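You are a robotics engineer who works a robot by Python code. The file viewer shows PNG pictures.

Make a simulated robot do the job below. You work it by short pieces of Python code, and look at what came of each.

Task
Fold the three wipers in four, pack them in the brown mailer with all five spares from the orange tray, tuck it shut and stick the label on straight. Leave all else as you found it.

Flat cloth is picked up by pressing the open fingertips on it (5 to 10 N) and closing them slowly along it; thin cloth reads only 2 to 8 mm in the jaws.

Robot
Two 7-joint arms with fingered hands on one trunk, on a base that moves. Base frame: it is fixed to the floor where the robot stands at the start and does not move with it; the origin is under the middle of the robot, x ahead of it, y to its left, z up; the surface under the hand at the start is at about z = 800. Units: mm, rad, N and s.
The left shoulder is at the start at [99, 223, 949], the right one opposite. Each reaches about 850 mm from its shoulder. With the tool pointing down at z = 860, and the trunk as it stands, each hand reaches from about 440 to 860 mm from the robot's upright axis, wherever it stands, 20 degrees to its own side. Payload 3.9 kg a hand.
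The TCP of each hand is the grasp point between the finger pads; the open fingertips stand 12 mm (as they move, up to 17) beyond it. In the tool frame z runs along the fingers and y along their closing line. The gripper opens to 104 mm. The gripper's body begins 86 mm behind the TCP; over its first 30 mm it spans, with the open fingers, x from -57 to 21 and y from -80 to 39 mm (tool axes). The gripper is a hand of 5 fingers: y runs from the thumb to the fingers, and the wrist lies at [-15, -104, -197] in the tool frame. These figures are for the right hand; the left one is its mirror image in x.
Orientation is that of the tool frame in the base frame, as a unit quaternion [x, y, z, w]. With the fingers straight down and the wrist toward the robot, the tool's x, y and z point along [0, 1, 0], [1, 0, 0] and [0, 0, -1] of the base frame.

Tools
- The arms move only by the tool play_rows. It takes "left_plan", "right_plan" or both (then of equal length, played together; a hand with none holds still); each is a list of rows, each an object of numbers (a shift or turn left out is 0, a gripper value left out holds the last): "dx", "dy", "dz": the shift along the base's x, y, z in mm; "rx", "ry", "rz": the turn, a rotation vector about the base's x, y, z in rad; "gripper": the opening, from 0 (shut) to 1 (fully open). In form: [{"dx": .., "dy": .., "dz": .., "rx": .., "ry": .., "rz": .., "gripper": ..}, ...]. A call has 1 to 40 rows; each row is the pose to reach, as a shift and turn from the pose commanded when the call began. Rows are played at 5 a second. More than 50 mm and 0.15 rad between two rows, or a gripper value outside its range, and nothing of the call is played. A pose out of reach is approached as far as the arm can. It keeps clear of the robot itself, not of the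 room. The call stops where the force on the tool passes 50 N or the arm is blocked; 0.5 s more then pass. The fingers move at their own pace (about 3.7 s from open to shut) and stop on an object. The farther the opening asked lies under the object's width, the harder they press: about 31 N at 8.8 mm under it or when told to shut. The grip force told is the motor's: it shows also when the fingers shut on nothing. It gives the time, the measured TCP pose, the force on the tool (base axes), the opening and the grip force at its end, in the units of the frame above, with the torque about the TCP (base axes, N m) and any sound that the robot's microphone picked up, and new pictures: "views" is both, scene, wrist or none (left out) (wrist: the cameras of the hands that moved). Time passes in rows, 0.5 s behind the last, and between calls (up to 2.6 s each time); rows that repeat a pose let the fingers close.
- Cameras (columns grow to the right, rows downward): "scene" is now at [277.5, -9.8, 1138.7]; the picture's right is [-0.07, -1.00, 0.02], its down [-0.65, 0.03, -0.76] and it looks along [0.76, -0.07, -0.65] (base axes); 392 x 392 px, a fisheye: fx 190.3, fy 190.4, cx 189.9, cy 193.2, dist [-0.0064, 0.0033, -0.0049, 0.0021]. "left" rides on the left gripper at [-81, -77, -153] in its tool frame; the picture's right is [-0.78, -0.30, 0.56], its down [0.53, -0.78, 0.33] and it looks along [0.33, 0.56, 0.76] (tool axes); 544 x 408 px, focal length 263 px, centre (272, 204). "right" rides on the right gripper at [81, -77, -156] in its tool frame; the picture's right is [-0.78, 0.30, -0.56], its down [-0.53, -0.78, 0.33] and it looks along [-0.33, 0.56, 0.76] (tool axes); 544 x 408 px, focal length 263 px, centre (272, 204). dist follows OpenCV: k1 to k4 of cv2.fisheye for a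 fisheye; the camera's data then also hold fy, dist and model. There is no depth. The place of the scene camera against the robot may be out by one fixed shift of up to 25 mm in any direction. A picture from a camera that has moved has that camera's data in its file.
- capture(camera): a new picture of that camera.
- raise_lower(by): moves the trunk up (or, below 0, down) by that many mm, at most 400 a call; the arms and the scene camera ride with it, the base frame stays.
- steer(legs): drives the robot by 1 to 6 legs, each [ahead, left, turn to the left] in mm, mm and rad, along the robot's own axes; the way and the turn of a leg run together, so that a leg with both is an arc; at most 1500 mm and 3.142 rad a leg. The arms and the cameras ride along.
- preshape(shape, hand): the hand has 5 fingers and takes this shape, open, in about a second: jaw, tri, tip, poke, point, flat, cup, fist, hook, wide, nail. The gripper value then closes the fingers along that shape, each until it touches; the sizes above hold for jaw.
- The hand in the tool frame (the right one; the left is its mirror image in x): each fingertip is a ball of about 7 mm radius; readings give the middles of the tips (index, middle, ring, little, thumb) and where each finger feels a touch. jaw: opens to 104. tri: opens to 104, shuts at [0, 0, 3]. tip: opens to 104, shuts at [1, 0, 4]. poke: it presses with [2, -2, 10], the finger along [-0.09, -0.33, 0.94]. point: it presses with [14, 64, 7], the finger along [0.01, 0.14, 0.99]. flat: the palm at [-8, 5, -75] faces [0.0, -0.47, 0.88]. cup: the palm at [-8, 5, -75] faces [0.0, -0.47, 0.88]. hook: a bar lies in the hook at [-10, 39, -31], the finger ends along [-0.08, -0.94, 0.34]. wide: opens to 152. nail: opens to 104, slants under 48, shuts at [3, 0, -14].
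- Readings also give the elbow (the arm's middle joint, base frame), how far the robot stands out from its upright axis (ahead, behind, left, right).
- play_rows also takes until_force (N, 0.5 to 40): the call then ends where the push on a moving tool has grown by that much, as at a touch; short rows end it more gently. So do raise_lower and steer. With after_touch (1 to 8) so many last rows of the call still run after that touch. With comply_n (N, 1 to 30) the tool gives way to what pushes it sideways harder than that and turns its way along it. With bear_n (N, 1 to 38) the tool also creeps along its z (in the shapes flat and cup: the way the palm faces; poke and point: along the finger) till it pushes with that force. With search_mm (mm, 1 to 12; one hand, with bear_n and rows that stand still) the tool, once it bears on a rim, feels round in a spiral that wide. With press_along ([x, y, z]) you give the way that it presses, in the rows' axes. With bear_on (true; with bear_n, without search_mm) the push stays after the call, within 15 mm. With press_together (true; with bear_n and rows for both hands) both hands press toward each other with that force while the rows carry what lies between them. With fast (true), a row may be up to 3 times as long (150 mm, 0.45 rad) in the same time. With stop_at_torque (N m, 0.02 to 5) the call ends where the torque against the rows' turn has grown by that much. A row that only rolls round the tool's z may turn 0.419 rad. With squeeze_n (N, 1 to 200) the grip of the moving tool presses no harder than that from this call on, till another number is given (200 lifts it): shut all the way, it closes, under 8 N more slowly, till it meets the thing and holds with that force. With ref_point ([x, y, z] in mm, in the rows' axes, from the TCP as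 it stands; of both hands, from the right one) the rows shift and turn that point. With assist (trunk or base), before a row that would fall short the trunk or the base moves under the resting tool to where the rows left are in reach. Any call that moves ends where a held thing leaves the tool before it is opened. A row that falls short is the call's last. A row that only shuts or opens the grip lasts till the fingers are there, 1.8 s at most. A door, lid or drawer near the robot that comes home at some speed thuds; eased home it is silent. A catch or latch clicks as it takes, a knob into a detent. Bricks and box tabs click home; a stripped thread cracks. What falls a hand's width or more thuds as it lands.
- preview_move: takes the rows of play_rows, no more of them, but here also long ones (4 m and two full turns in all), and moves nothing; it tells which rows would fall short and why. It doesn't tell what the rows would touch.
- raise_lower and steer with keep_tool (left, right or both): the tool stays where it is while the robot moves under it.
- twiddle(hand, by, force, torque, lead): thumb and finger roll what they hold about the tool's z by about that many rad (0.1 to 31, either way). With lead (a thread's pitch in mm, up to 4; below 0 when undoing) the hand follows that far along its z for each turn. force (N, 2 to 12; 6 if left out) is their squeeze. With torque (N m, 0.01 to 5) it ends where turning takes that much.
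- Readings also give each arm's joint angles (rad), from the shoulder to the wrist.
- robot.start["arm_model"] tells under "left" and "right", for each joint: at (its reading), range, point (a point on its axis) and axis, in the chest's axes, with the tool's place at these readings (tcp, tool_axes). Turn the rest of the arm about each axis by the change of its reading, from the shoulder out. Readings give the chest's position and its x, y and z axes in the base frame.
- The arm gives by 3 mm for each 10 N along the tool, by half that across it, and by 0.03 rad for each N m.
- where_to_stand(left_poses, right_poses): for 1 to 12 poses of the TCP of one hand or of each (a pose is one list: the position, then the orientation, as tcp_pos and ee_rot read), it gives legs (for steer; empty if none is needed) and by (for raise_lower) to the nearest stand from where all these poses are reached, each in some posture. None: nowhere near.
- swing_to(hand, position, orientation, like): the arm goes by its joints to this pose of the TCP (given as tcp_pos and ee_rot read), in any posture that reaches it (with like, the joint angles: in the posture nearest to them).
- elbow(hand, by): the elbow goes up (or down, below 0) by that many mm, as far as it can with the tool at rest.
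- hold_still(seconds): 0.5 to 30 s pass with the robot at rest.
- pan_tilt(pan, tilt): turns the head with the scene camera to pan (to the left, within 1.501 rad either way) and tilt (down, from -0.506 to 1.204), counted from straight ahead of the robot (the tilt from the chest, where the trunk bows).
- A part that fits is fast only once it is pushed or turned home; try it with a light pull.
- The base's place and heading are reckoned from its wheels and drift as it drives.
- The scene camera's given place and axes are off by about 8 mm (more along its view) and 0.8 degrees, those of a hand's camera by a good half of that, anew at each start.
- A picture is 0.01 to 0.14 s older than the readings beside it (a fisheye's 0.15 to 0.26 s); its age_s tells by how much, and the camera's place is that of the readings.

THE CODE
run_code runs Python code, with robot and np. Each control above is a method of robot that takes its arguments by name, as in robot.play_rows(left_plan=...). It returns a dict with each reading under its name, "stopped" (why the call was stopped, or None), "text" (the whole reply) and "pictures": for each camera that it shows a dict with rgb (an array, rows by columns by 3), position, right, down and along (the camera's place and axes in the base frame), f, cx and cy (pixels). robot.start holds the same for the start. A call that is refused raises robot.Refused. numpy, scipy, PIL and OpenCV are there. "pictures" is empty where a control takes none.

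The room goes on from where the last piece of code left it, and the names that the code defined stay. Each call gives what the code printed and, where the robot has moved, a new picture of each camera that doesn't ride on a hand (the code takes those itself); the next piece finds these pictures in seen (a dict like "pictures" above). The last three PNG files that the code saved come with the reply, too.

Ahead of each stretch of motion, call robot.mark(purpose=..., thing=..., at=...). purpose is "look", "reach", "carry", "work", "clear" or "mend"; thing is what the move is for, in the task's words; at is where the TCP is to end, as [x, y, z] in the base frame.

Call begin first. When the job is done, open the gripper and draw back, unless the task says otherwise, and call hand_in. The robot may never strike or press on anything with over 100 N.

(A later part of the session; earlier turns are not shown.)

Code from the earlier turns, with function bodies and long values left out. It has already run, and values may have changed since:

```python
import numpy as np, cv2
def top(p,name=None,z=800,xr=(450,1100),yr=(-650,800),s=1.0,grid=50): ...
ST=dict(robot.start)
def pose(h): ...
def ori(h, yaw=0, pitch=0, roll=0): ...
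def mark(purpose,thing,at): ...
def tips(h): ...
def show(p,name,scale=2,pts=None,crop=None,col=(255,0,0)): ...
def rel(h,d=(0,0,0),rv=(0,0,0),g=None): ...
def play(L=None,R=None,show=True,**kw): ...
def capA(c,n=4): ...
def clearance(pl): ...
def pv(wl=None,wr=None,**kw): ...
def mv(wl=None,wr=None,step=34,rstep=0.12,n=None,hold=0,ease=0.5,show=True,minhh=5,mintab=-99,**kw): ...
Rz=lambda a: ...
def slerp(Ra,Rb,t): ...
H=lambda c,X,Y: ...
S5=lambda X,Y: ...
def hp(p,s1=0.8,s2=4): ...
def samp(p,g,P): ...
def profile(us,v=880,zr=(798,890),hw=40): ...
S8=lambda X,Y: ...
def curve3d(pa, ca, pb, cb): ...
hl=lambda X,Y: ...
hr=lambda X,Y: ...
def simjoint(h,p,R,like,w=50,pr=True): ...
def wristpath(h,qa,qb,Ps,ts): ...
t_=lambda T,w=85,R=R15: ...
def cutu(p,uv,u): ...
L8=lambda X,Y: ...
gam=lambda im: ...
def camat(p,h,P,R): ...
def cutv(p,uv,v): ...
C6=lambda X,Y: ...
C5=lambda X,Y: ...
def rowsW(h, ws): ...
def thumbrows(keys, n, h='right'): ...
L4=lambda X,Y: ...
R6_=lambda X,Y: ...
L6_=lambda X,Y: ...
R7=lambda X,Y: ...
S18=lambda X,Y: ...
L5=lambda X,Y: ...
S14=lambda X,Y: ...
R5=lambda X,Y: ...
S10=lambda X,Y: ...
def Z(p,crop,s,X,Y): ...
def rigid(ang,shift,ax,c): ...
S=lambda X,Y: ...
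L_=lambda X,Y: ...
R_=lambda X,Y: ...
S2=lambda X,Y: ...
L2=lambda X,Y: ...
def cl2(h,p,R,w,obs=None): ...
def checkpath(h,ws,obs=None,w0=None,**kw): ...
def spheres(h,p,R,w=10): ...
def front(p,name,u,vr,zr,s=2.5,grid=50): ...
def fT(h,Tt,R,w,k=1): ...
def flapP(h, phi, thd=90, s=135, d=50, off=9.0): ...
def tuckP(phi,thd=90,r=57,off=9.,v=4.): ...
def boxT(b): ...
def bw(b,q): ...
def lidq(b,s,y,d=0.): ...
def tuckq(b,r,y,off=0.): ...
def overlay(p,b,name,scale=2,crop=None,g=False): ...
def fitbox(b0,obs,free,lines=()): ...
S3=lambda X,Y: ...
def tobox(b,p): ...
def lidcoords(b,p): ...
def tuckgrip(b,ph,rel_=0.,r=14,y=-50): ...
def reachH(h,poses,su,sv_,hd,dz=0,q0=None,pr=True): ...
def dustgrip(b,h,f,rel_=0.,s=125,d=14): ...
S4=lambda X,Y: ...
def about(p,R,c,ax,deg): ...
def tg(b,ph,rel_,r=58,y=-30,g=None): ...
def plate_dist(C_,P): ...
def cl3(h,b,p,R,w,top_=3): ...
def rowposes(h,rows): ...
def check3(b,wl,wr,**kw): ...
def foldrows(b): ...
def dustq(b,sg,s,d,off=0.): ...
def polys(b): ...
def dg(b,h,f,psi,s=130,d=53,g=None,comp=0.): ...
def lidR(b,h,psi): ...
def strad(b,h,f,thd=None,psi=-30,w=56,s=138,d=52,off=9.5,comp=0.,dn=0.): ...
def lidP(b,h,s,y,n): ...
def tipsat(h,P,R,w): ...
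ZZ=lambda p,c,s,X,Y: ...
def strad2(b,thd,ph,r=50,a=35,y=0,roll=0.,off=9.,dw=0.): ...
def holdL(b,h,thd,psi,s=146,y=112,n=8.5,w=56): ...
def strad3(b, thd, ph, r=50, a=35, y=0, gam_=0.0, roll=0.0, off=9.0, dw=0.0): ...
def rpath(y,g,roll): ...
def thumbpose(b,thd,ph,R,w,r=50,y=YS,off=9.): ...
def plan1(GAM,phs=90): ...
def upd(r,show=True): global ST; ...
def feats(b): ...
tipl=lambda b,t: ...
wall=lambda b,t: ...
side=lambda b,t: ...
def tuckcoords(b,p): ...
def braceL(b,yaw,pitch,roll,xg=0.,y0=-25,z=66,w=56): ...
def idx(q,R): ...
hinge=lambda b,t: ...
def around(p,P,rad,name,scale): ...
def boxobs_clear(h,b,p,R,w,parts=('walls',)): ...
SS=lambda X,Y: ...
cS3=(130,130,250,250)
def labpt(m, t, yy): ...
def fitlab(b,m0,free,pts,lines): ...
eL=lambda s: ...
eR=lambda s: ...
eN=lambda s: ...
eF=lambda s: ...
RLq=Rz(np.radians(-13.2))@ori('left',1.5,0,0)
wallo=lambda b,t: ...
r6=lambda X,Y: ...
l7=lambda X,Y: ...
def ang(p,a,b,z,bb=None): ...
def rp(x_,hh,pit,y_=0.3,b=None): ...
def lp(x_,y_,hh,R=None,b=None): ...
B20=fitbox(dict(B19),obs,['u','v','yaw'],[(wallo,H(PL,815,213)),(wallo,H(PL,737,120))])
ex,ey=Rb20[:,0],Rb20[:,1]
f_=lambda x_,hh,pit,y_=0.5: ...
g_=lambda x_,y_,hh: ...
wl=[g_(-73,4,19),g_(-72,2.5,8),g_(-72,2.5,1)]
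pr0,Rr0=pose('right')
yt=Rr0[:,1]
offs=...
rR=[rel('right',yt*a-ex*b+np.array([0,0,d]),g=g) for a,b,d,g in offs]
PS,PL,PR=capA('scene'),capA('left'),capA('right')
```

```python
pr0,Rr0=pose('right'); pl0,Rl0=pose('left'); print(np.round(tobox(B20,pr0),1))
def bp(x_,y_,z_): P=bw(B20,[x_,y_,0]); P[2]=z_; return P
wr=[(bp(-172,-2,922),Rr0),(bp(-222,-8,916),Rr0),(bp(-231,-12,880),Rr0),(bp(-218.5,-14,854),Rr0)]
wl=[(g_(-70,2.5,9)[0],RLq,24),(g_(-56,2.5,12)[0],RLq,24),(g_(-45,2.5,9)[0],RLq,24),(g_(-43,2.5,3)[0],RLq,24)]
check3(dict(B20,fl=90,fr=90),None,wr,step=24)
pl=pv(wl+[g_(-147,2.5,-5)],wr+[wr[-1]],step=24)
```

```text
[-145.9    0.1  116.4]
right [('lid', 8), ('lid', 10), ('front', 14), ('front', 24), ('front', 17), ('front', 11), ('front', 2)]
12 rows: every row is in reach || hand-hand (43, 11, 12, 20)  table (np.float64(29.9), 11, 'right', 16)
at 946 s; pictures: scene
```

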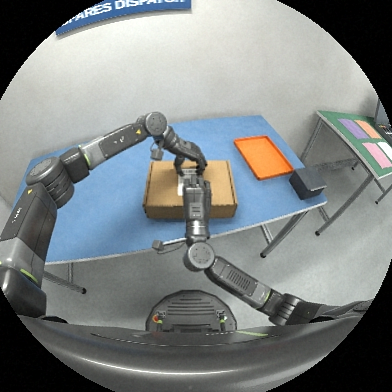

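```python
wl=[(g_(-71,2.5,15)[0],RLq),(g_(-56,2.5,18)[0],RLq,24),(g_(-45,2.5,15)[0],RLq,24),(g_(-43,2.5,10)[0],RLq,24)]
mark('reach','label',wl[-1][0])
mv(wl,wr,step=22)
PS,PL,PR=capA('scene'),capA('left'),capA('right')
show(PR,'r.png',2); show(PL,'l.png',2); show(PS,'s.png',8,crop=cS3)
print(np.round(tobox(B20,tips('left')),1).tolist()); print(np.round(tobox(B20,tips('right')),1).tolist())
```

```text
8 rows hand-hand (55, 0, 7, 20)  table (np.float64(29.9), 7, 'right', 16)
t=947.2 stopped=stopped in row 4 (left hand): the held thing left the tool; the commanded pose is now the measured one
 L uvz[791.27  61.57 902.8 ] z^[-0.0, 0.0, -1.0] y^[-0.16, -0.99, -0.0] F[-0.34  0.25 -0.6 ] w=25.2 g=0.2 q=[1.4, 0.3, -1.5, 1.1, -1.3, 1.1, 2.3]
 R uvz[654.78  84.38 919.9 ] z^[0.85, -0.19, -0.49] y^[0.48, -0.11, 0.87] F[-0.86  0.98 -1.3 ] w=16.5 g=0.0 q=[0.0, 0.2, -1.0, 2.0, 1.7, 1.0, -1.8]
[[-68.3, -19.3, 100.0], [-51.9, -16.7, 100.1], [-35.5, -15.1, 103.2], [-20.9, -16.5, 115.3], [-65.3, 23.4, 101.3]]
[[-191.2, -0.1, 131.7], [-190.7, -16.7, 132.4], [-193.9, -32.8, 134.4], [-203.3, -47.6, 142.4], [-207.4, -5.4, 104.7]]
at 947 s; pictures: scene, r.png, l.png, s.png
```

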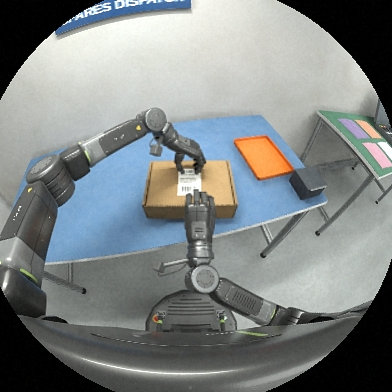

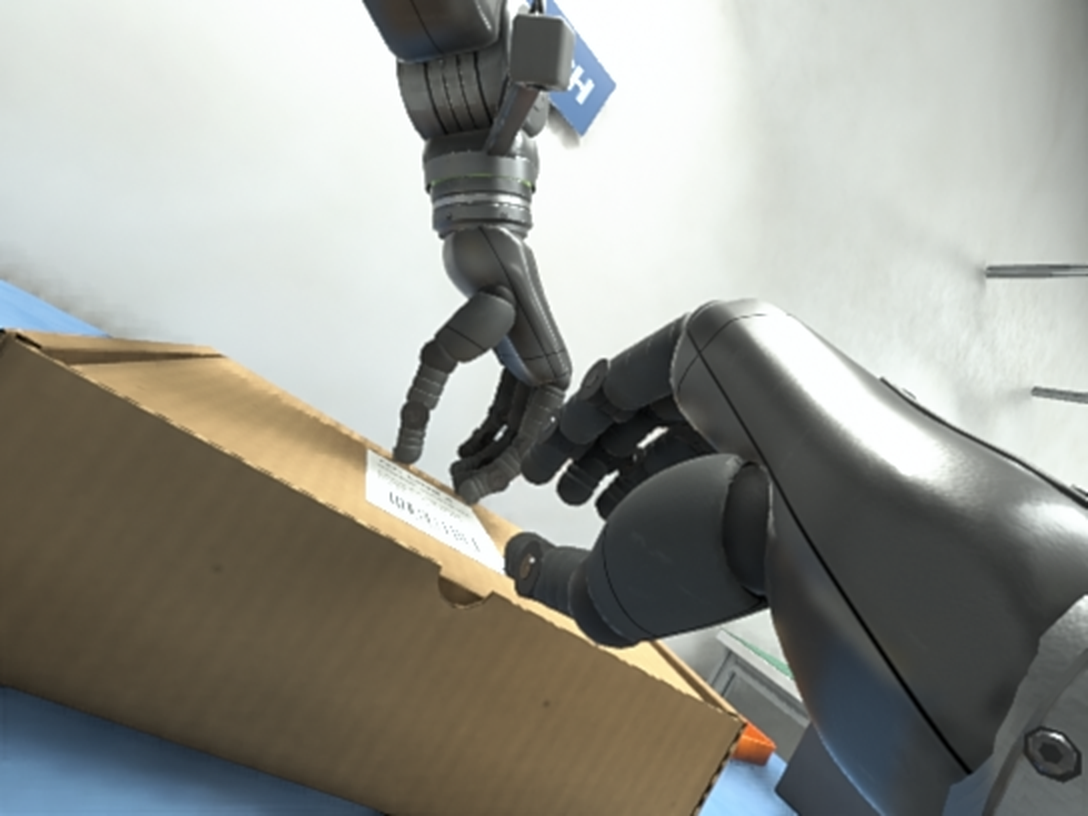

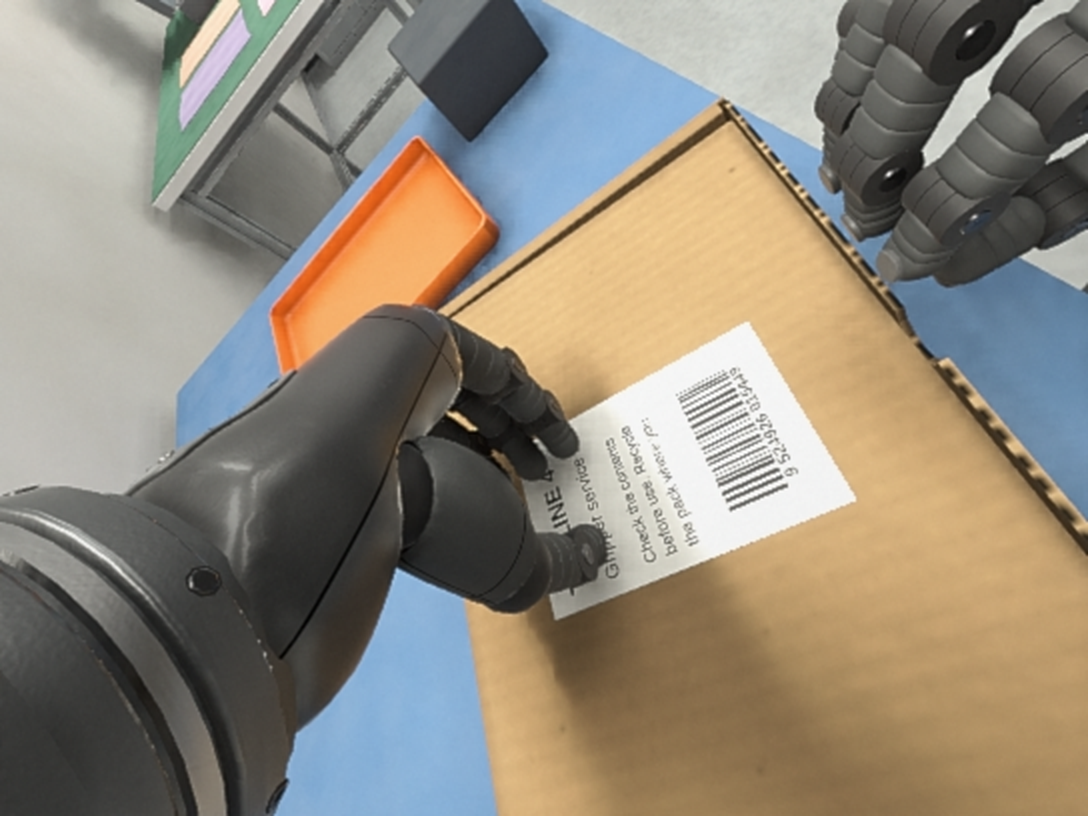

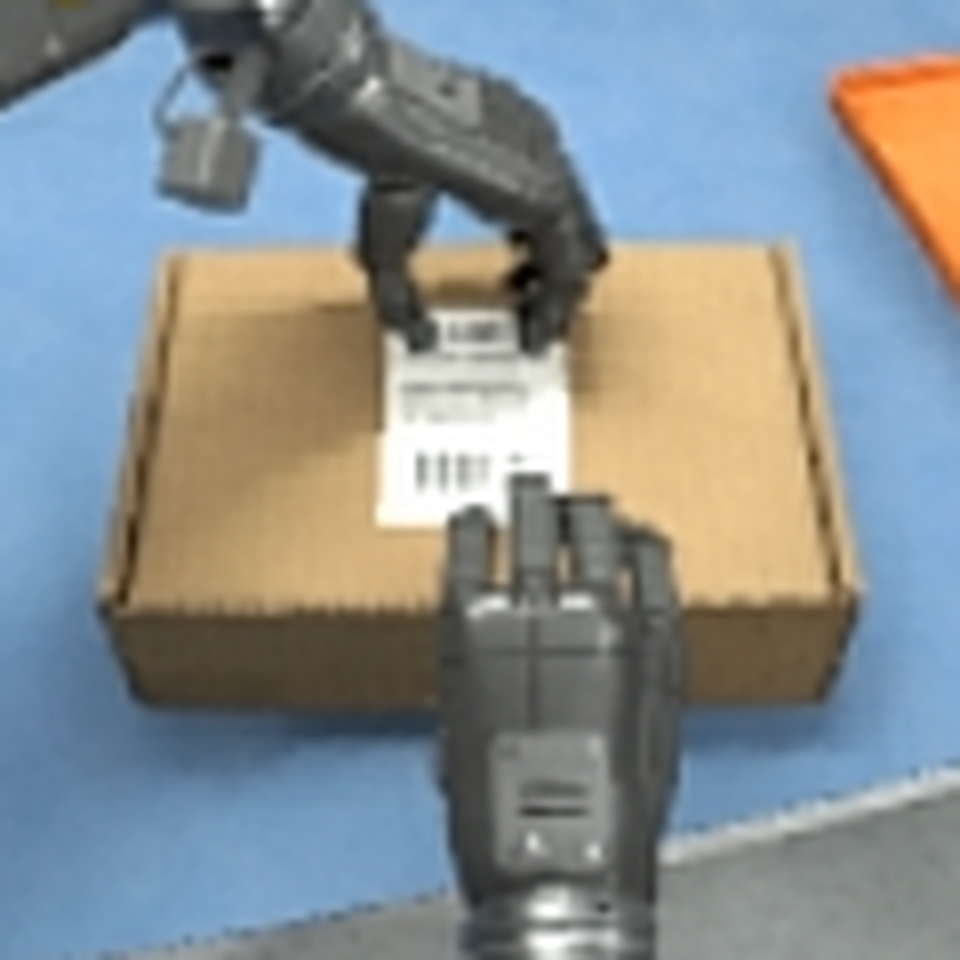

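```python
for nm,a,b,z in (('label near',(749,322),(857,501),883),('label left',(555,619),(857,501),883.7),('label right',(572,418),(749,322),883.7),('hinge',(468,606),(500,814),885.5),('right gap',(447,318),(726,118),884),('front',(737,108),(1087,532),885.5)):
    print(nm,ang(PL,a,b,z,B20))
wr=[(bp(-224,-8,914),Rr0),(bp(-231,-12,880),Rr0),(bp(-218.5,-14,854),Rr0)]
wl=[(g_(-54,2.5,8)[0],RLq),(g_(-44,2.5,7)[0],RLq),(g_(-42,2.5,2)[0],RLq)]
mark('reach','label',wl[-1][0])
mv(wl,wr,step=22)
PS,PL,PR=capA('scene'),capA('left'),capA('right')
show(PR,'r.png',2); show(PL,'l.png',2)
print(np.round(tobox(B20,tips('left')),1).tolist()); print(np.round(tobox(B20,tips('right')),1).tolist())
```

```text
label near ([-155.5, -35.3], [-155.0, 41.5], -0.4)
label left ([-38.3, 40.1], [-155.0, 41.6], -0.7)
label right ([-72.0, -37.3], [-155.5, -34.9], -1.7)
hinge ([2.4, 21.5], [3.1, 96.4], -0.5)
right gap ([-15.3, -141.9], [-193.0, -137.6], -1.4)
front ([-198.6, -136.9], [-196.8, 69.6], -0.5)
5 rows hand-hand (126, 0, 7, 20)  table (np.float64(30.0), 4, 'right', 16)
t=949.4 stopped=None
 L uvz[812.68  56.17 899.  ] z^[-0.0, 0.0, -1.0] y^[-0.16, -0.99, -0.0] F[-0.44  0.23 -0.1 ] w=22.4 g=0.1 q=[1.4, 0.2, -1.4, 0.9, -1.3, 1.1, 2.2]
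 R uvz[637.07  81.15 854.4 ] z^[0.85, -0.19, -0.49] y^[0.48, -0.11, 0.87] F[-1.14  0.83 -1.3 ] w=16.5 g=0.1 q=[-0.0, 0.3, -1.0, 1.9, 1.6, 1.0, -1.5]
[[-46.4, -16.9, 95.9], [-29.7, -16.7, 95.5], [-13.4, -15.5, 99.5], [1.2, -16.9, 111.6], [-43.4, 22.3, 95.7]]
[[-207.7, -7.3, 66.2], [-207.2, -23.9, 66.9], [-210.4, -39.9, 68.9], [-219.8, -54.8, 76.9], [-223.9, -12.6, 39.2]]
at 949 s; pictures: scene, r.png, l.png
```

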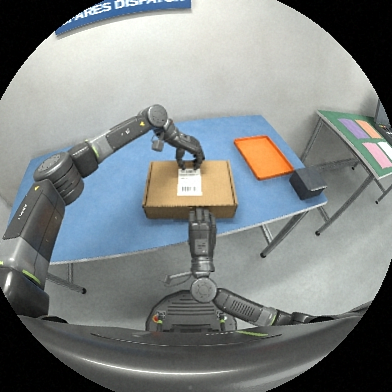

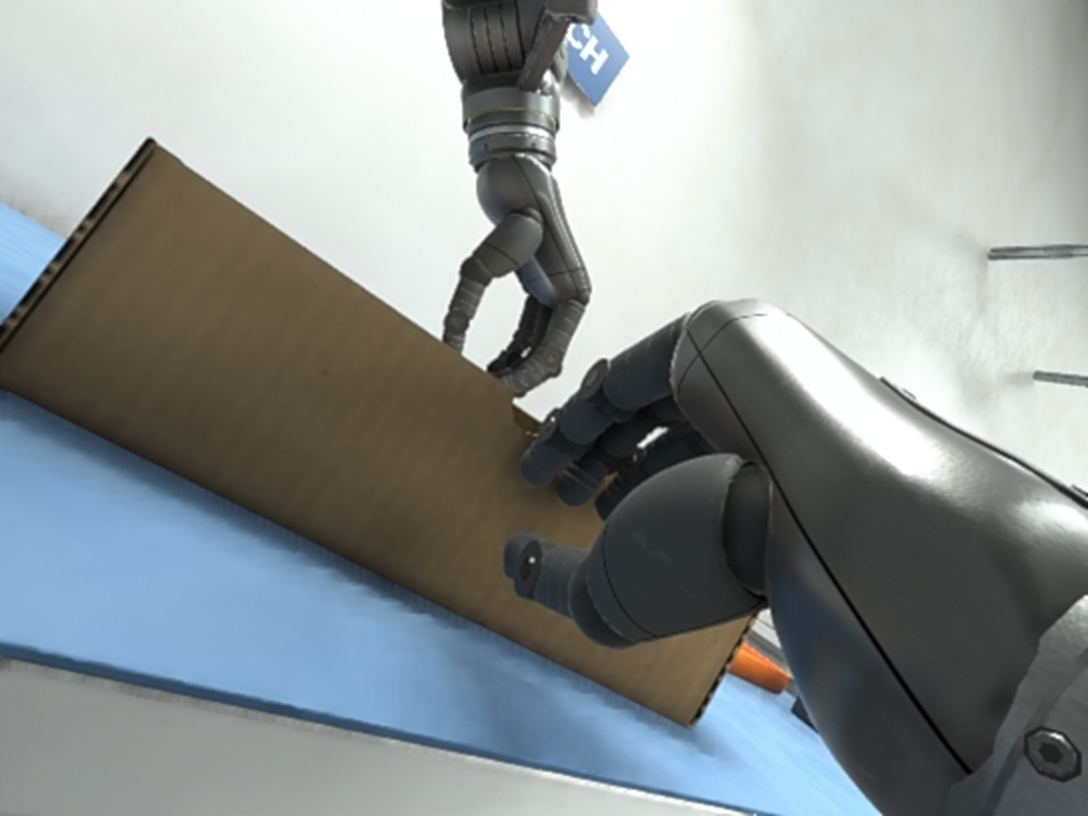

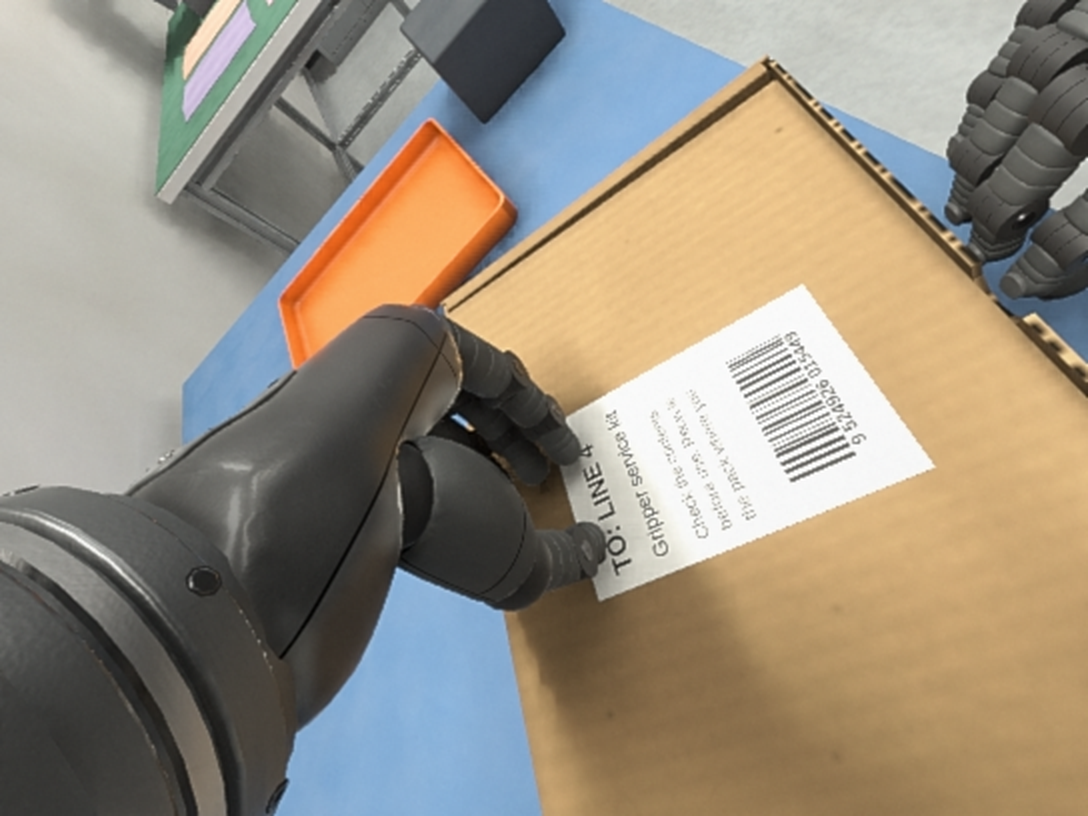

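```python
t_=np.arange(1,14)/13; d_=102*(.5*t_+.5*(3*t_**2-2*t_**3))
rL=[rel('left')]*3+[rel('left',-ex*d) for d in d_]+[rel('left',-ex*102)]*3
mark('work','label',g_(-144,2.5,-3)[0])
play(rL,None,bear_n=15)
PS,PL,PR=capA('scene'),capA('left'),capA('right')
show(PR,'r.png',2); show(PL,'l.png',2); show(PS,'s.png',8,crop=cS3)
print(np.round(tobox(B20,tips('left')),1).tolist()); print(np.round(tobox(B20,tips('right')),1).tolist())
```

```text
t=952.5 stopped=stopped in row 13 (left hand): the force on the tool passed its limit at 51 N (the readings are from after the stop); the commanded pose is now the measured one
 L uvz[769.38  72.46 898.3 ] z^[0.07, -0.03, -1.0] y^[-0.08, -1.0, 0.02] F[-0.9   0.57 -0.2 ] w=24.1 g=0.2 q=[1.4, 0.4, -1.5, 1.4, -1.4, 0.9, 2.5]
 R uvz[623.5   84.96 859.  ] z^[0.86, -0.2, -0.46] y^[0.45, -0.1, 0.89] F[-2.29  1.05 -1.9 ] w=16.7 g=0.1 q=[-0.0, 0.3, -1.0, 1.9, 1.5, 1.1, -1.5]
  > right_touch: [[3.4, 26.4, 13.5], [-12.2, 26.3, 13.1], -, -, -]
  > stops so far: 1, the hardest at 51 N
[[-91.5, -11.2, 94.6], [-79.2, 0.2, 100.0], [-57.9, -7.0, 101.2], [-44.2, -6.9, 114.4], [-90.4, 29.3, 95.4]]
[[-217.5, -6.0, 78.6], [-216.0, -23.3, 76.9], [-223.6, -40.3, 75.3], [-235.0, -54.1, 81.4], [-237.5, -11.9, 43.6]]
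at 953 s; hardest force stop 51 N; pictures: scene, r.png, l.png, s.png
```

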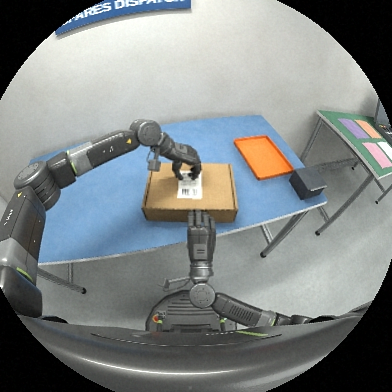

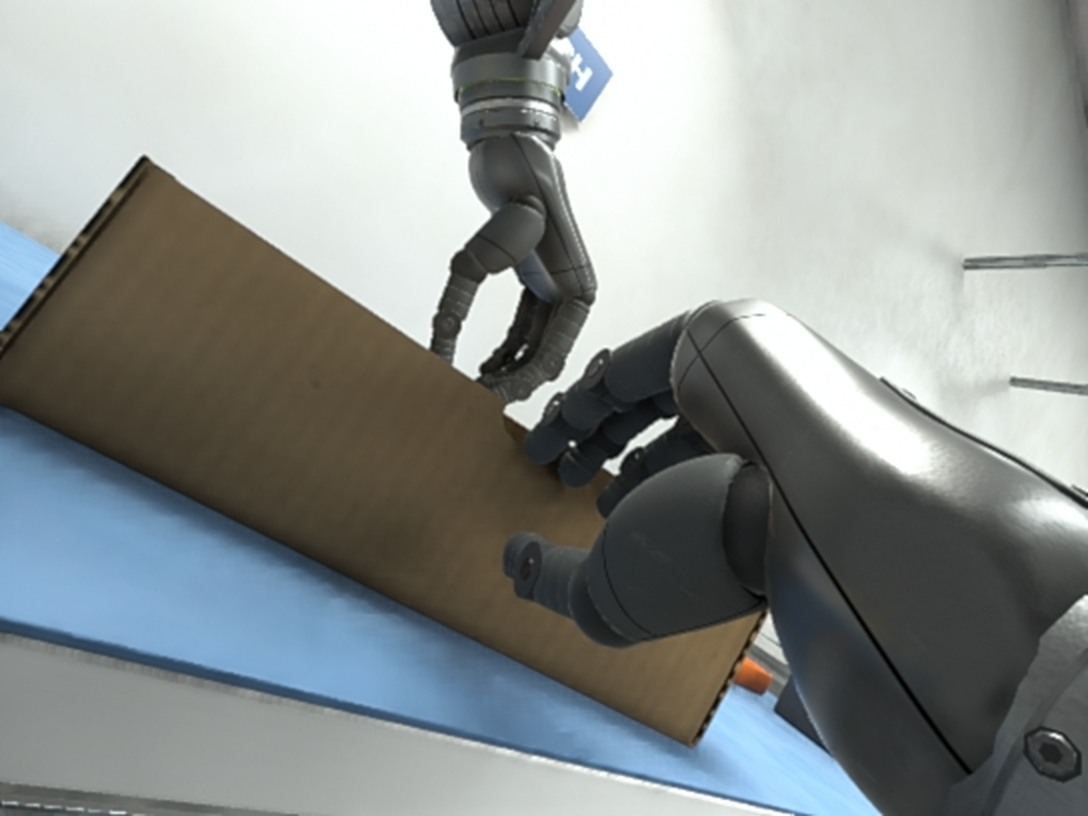

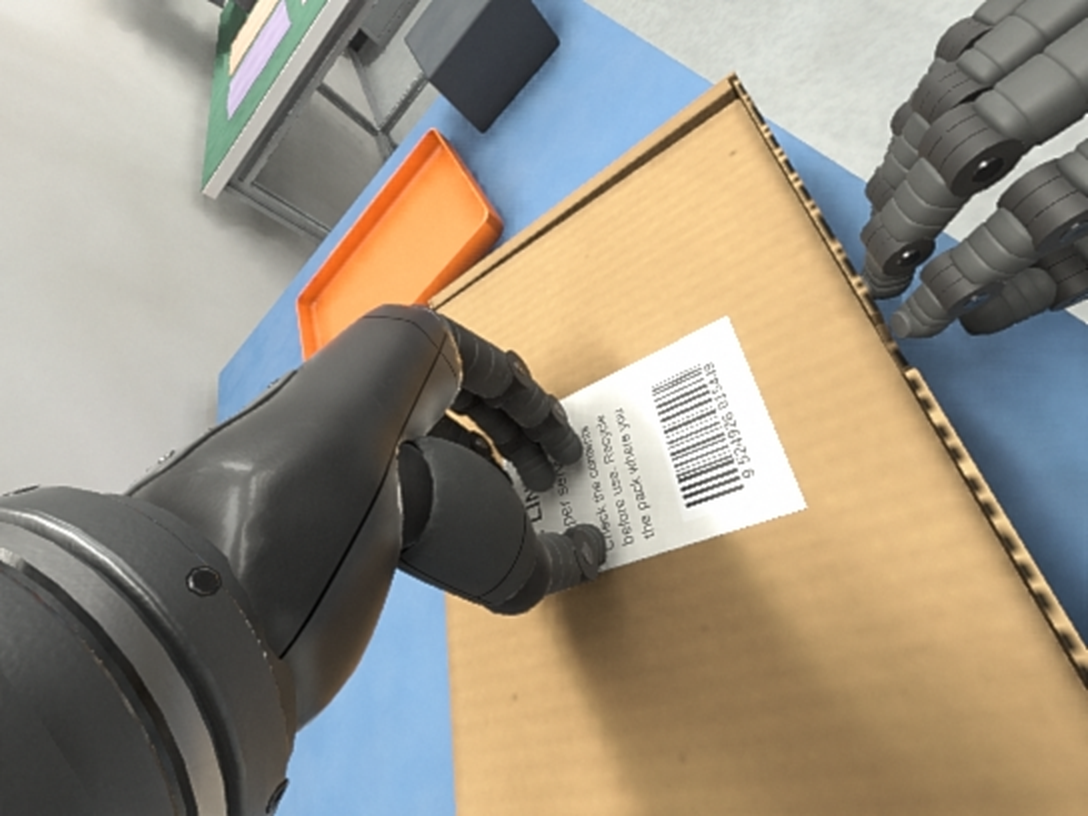

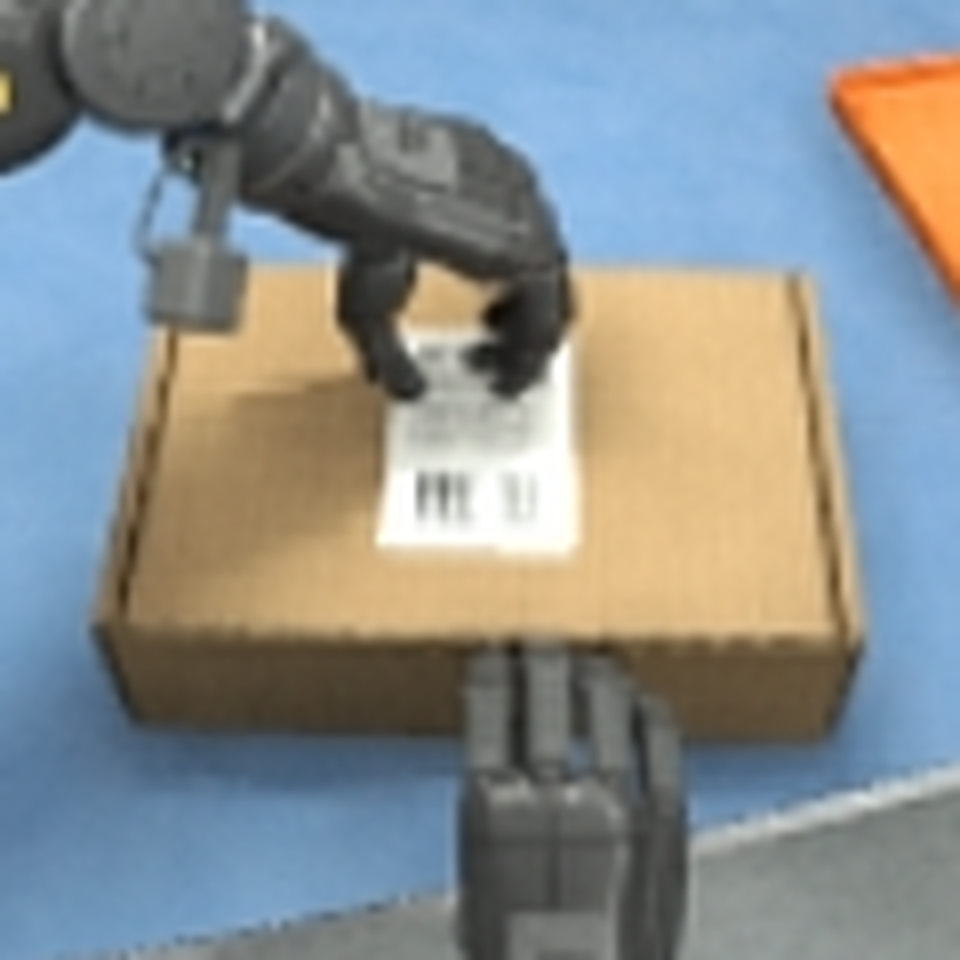

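```python
obs=[('rimFR',H(PL,733,72)),('botFL',ZZ(PS,cS3,8,132,722)),('rimFL',ZZ(PS,cS3,8,90,622)),('rimFR',ZZ(PS,cS3,8,866,642)),('botFR',ZZ(PS,cS3,8,828,742))]
B21=fitbox(dict(B20,u=838),obs,['u','v','yaw'],[(wallo,H(PL,917,368)),(wallo,H(PL,1087,655)),(hinge,H(PL,446,597)),(hinge,H(PL,456,814))])
print(np.round(bw(B21,[-98,0,0]),1),np.round(bw(B21,feats_:=np.array([[-198,152,0],[-198,-152,0]])),1))
for nm,a,b,z in (('label near',(728,317),(806,508),883),('label left',(604,569),(806,508),883.7),('label right',(561,400),(728,317),883.7),('hinge',(446,597),(456,814),885.5),('right gap',(433,307),(735,92),884),('front',(742,82),(1087,655),885.5)):
    print(nm,ang(PL,a,b,z,B21))
print(np.round(tobox(B21,tips('left')),1).tolist()); print(np.round(tobox(B21,tips('right')),1).tolist())
show(PL,'l.png',5,crop=(240,140,440,310)); overlay(PS,B21,'s.png',8,crop=cS3)
```

```text
{'u': 839.2, 'v': 43.3, 'yaw': -15.4, 'th': 0.0, 'ph': 90.0, 'fl': 88.0, 'fr': 88.0, 'dz': -1.1, 'TD': 76.1, 'L': 195.1}
[0.1, -1.1, -0.8, 0.8, -1.0, 0.1, 0.1, -0.2, -0.3, 0.3, 1.4, -0.2, 0.1, -0.6]
[744.7  69.4 799.1] [[688.7 242.5 799.1]
 [607.9 -50.6 799.1]]
label near ([-155.1, -37.7], [-154.7, 38.8], -0.3)
label left ([-80.2, 38.1], [-154.8, 39.0], -0.7)
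label right ([-75.6, -39.3], [-155.2, -37.3], -1.5)
hinge ([3.7, 29.0], [4.4, 109.4], -0.5)
right gap ([3.4, -146.9], [-194.0, -141.6], -1.5)
front ([-198.0, -142.4], [-197.5, 87.8], -0.1)
[[-77.9, -10.4, 94.6], [-66.0, 1.5, 100.0], [-44.5, -4.8, 101.2], [-30.9, -4.3, 114.4], [-78.4, 30.1, 95.4]]
[[-204.0, -10.1, 78.6], [-201.8, -27.4, 76.9], [-208.7, -44.7, 75.3], [-219.6, -58.9, 81.4], [-223.8, -16.8, 43.6]]
at 953 s; pictures: l.png, s.png
```

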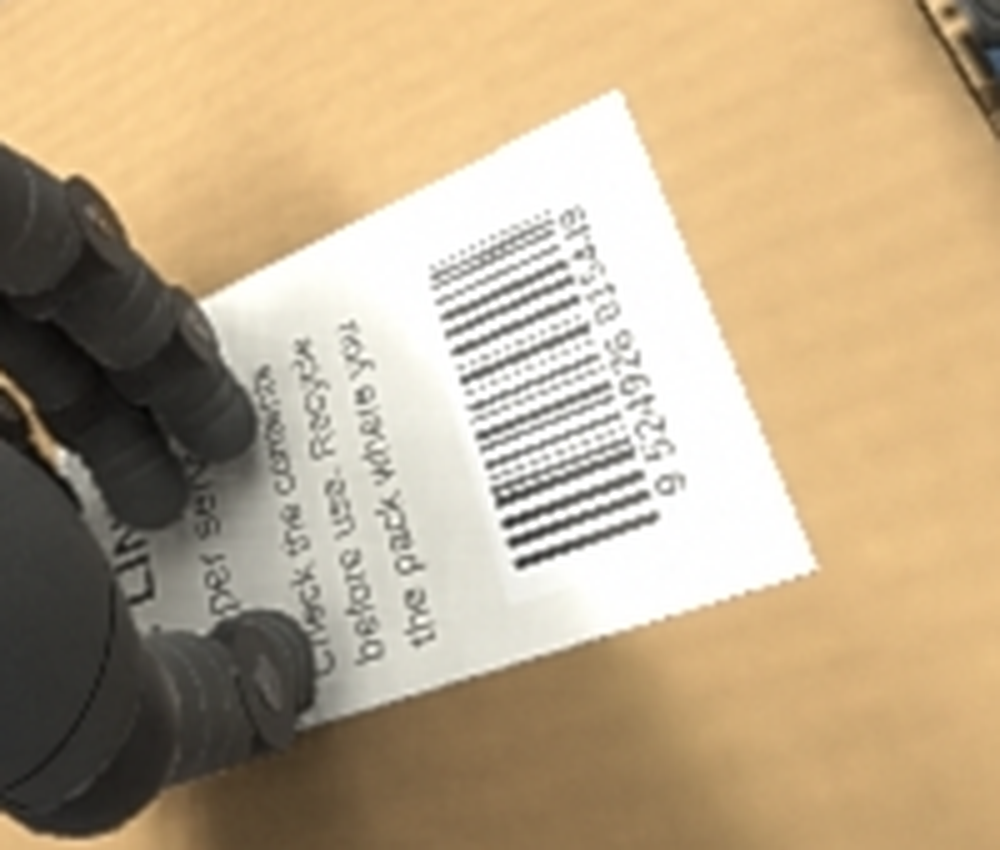

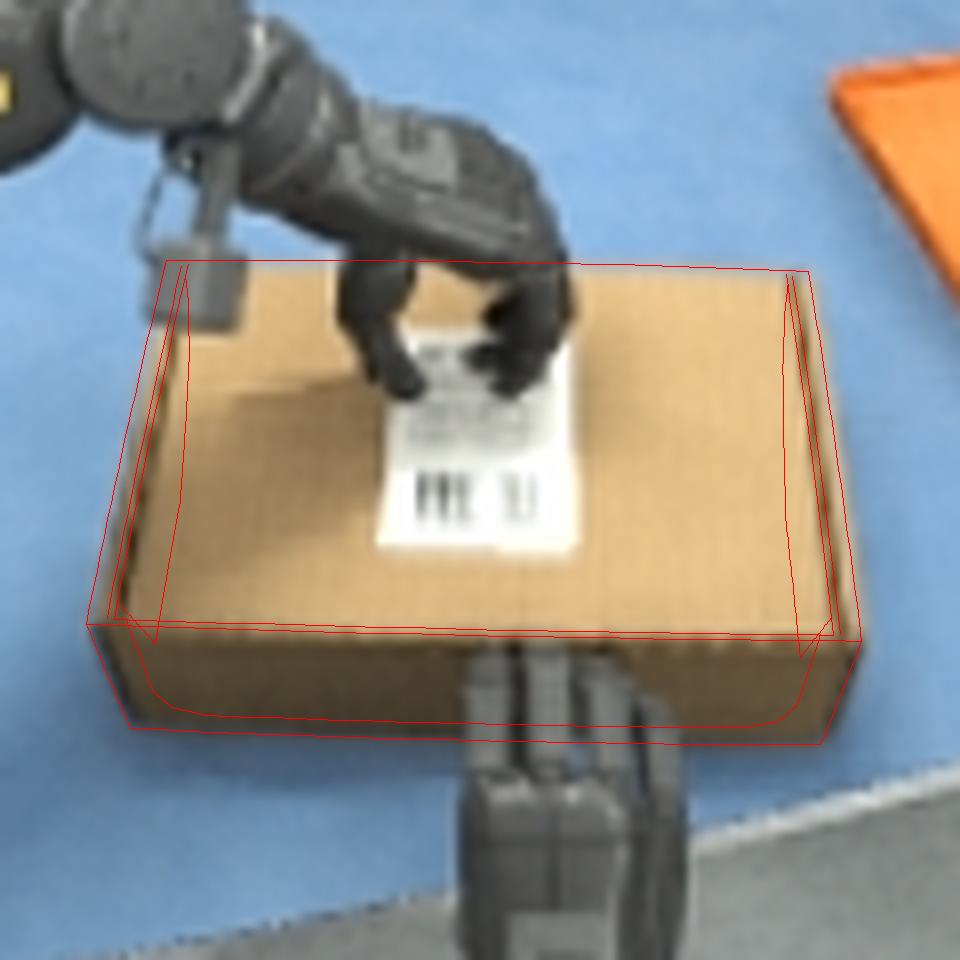

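```python
Rb21,_=boxT(B21); ex,ey=Rb21[:,0],Rb21[:,1]; pr0,Rr0=pose('right'); pl0,Rl0=pose('left')
RLq=Rz(np.radians(-15.4))@ori('left',1.5,0,0)
g_=lambda x_,y_,hh: lp(x_,y_,hh,RLq,B21)+(None,)
def bp(x_,y_,z_): P=bw(B21,[x_,y_,0]); P[2]=z_; return P
wl=[(pl0+[0,0,6],Rl0,None),(g_(-84,6,11)[0],slerp(Rl0,RLq,.5),None),g_(-96,1.5,10),g_(-101,0,5),g_(-101,0,1)]
wr=[(pr0-ex*10,Rr0,None),(pr0-ex*24+[0,0,10],Rr0,22),(pr0-ex*34-ey*8+[0,0,34],Rr0,28),(pr0-ex*38-ey*20+[0,0,58],Rr0,34),(pr0-ex*40-ey*28+[0,0,70],Rr0,40)]
rL,rR=rowsW('left',wl),rowsW('right',wr)
print(robot.preview_move(left_plan=rL,right_plan=rR)['text'][:30],clearance(dict(left_plan=rL,right_plan=rR)))
mark('work','label',g_(-101,0,-2)[0])
play(rL,rR,show=False); print(ST['stopped'])
if ST['stopped'] is None: play([rel('left')]*6,None,bear_n=18)
PS,PL,PR=capA('scene'),capA('left'),capA('right')
show(PR,'r.png',2); show(PL,'l.png',2)
print(np.round(tobox(B21,tips('left')),1).tolist())
```

```text
every row is in reach
left fin hand-hand (117, 4, 7, 12)  table (np.float64(34.2), 0, 'right', 17)
None
t=956.9 stopped=None
 L uvz[743.41  70.25 895.8 ] z^[0.0, 0.01, -1.0] y^[-0.21, -0.98, -0.01] F[ 0.    2.53 17.6 ] w=25.0 g=0.0 q=[1.4, 0.4, -1.5, 1.3, -1.3, 1.0, 2.4]
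 R uvz[576.78  69.92 928.7 ] z^[0.86, -0.2, -0.47] y^[0.46, -0.1, 0.88] F[-1.03  0.75 -1.3 ] w=38.9 g=0.0 q=[-0.1, 0.4, -1.0, 2.2, 1.6, 1.1, -1.8]
  > left_mean force: [-0.46, 2.05, 14.59]
  > left_touch: [[-10.4, 20.0, 12.0], [12.7, 17.0, 10.5], -, -, [-4.2, -23.8, 11.7]]
  > right_mean force: [-0.84, 1.08, -1.26]
  > stops so far: 1, the hardest at 51 N
[[-104.2, -18.3, 92.8], [-87.8, -18.0, 92.4], [-71.2, -18.0, 96.2], [-56.7, -19.7, 108.4], [-100.4, 21.6, 93.8]]
at 957 s; pictures: scene, r.png, l.png
```

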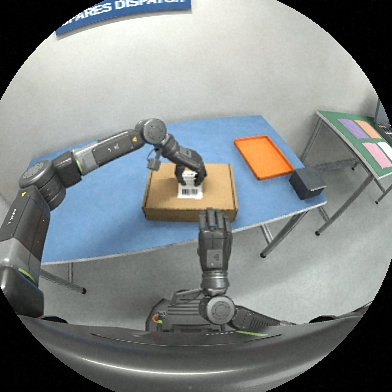

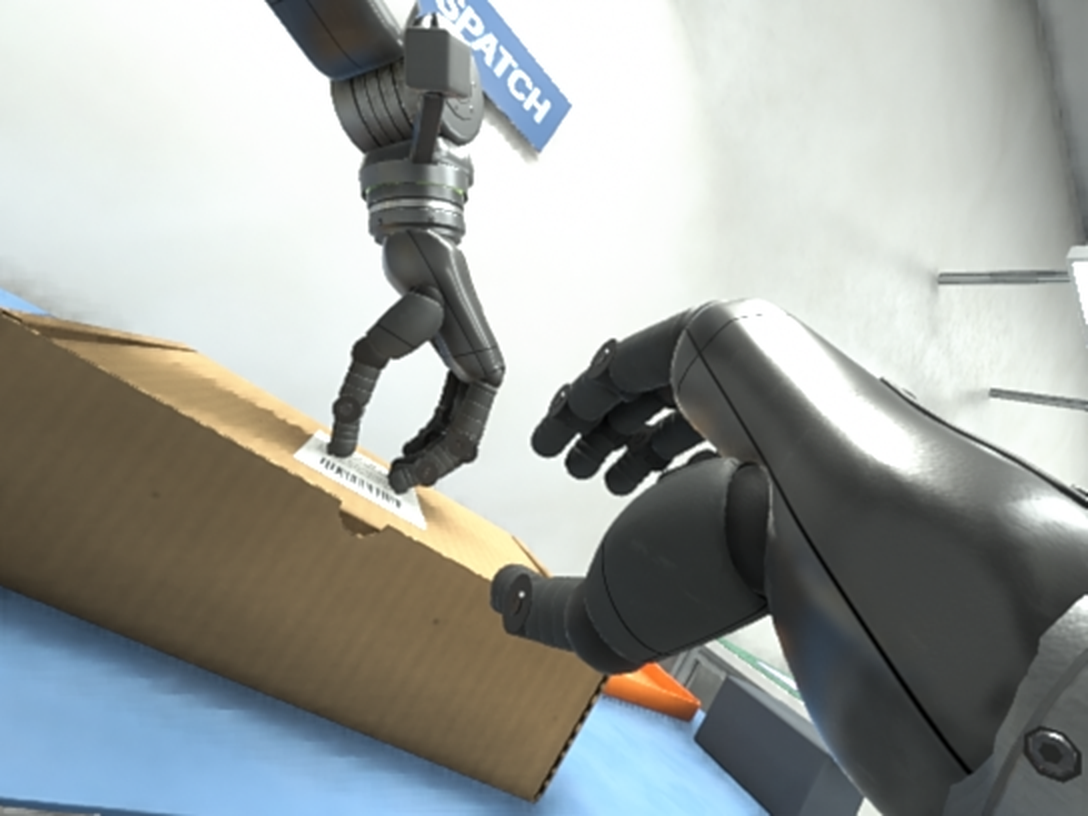

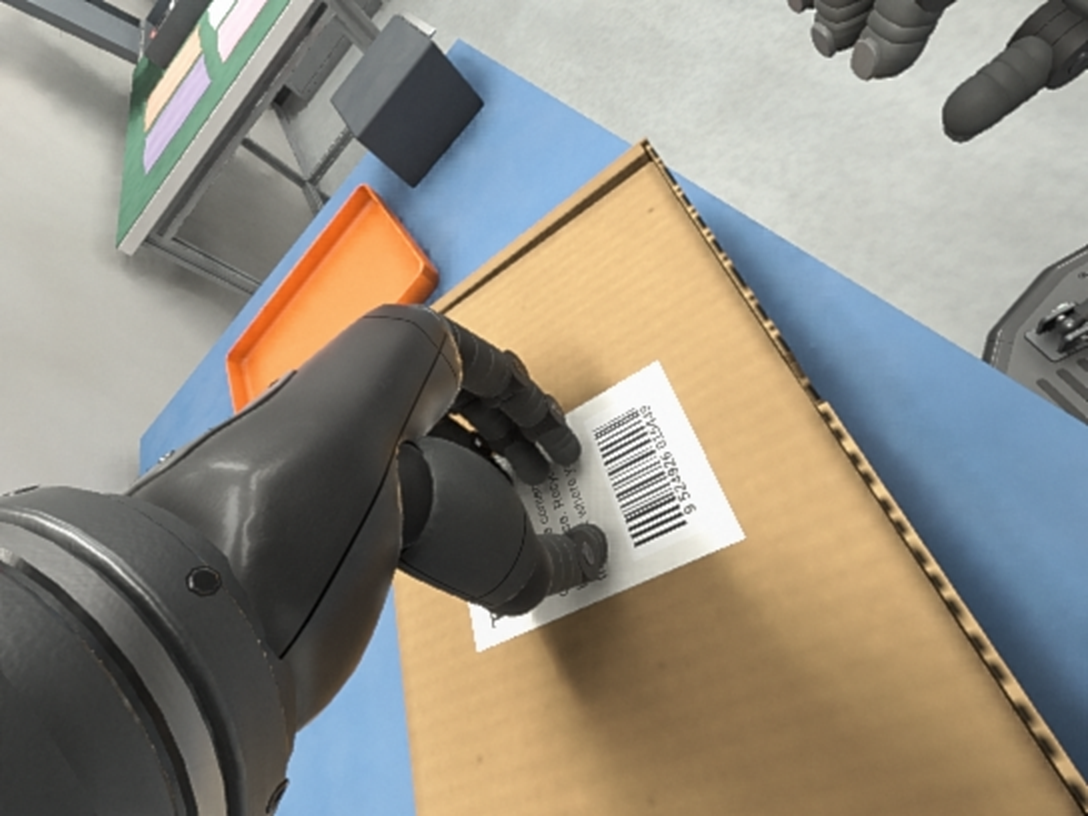

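```python
rL=[rel('left',-ex*a+np.array([0,0,z_])) for a,z_ in ((0,10),(6,15),(20,17),(34,14),(39,9),(39,6))]
mark('work','label',g_(-140,0,-3)[0])
play(rL,None,show=False); print(ST['stopped'],np.round(tobox(B21,tips('left')),1).tolist(),ST['left_ft_force'])
if ST['stopped'] is None: play([rel('left')]*7,None,bear_n=18)
PS,PL,PR=capA('scene'),capA('left'),capA('right')
show(PR,'r.png',2); show(PL,'l.png',2)
print(np.round(tobox(B21,tips('left')),1).tolist())
```

```text
None [[-143.4, -17.3, 92.0], [-127.0, -16.9, 91.6], [-110.5, -17.0, 95.4], [-96.0, -18.7, 107.5], [-139.9, 21.7, 93.4]] [0.8, 0.6, 6.5]
t=960.0 stopped=None
 L uvz[705.1   81.25 895.  ] z^[-0.0, -0.0, -1.0] y^[-0.22, -0.98, 0.0] F[-0.31  2.58 18.7 ] w=23.5 g=0.0 q=[1.4, 0.5, -1.5, 1.5, -1.4, 1.0, 2.5]
 R uvz[577.31  69.81 929.  ] z^[0.86, -0.19, -0.47] y^[0.46, -0.1, 0.88] F[-1.16  0.93 -1.2 ] w=38.9 g=0.1 q=[-0.1, 0.4, -1.0, 2.2, 1.6, 1.1, -1.8]
  > left_mean force: [-0.24, 1.96, 16.27]
  > left_touch: [[-9.1, 18.8, 12.4], [13.2, 16.7, 12.9], -, -, [-3.1, -24.4, 12.3]]
  > right_mean force: [-0.91, 1.19, -1.21]
  > stops so far: 1, the hardest at 51 N
[[-144.1, -17.5, 92.1], [-127.7, -17.6, 91.8], [-111.1, -17.6, 95.6], [-96.6, -19.3, 107.7], [-139.0, 21.9, 92.7]]
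at 960 s; pictures: scene, r.png, l.png
```

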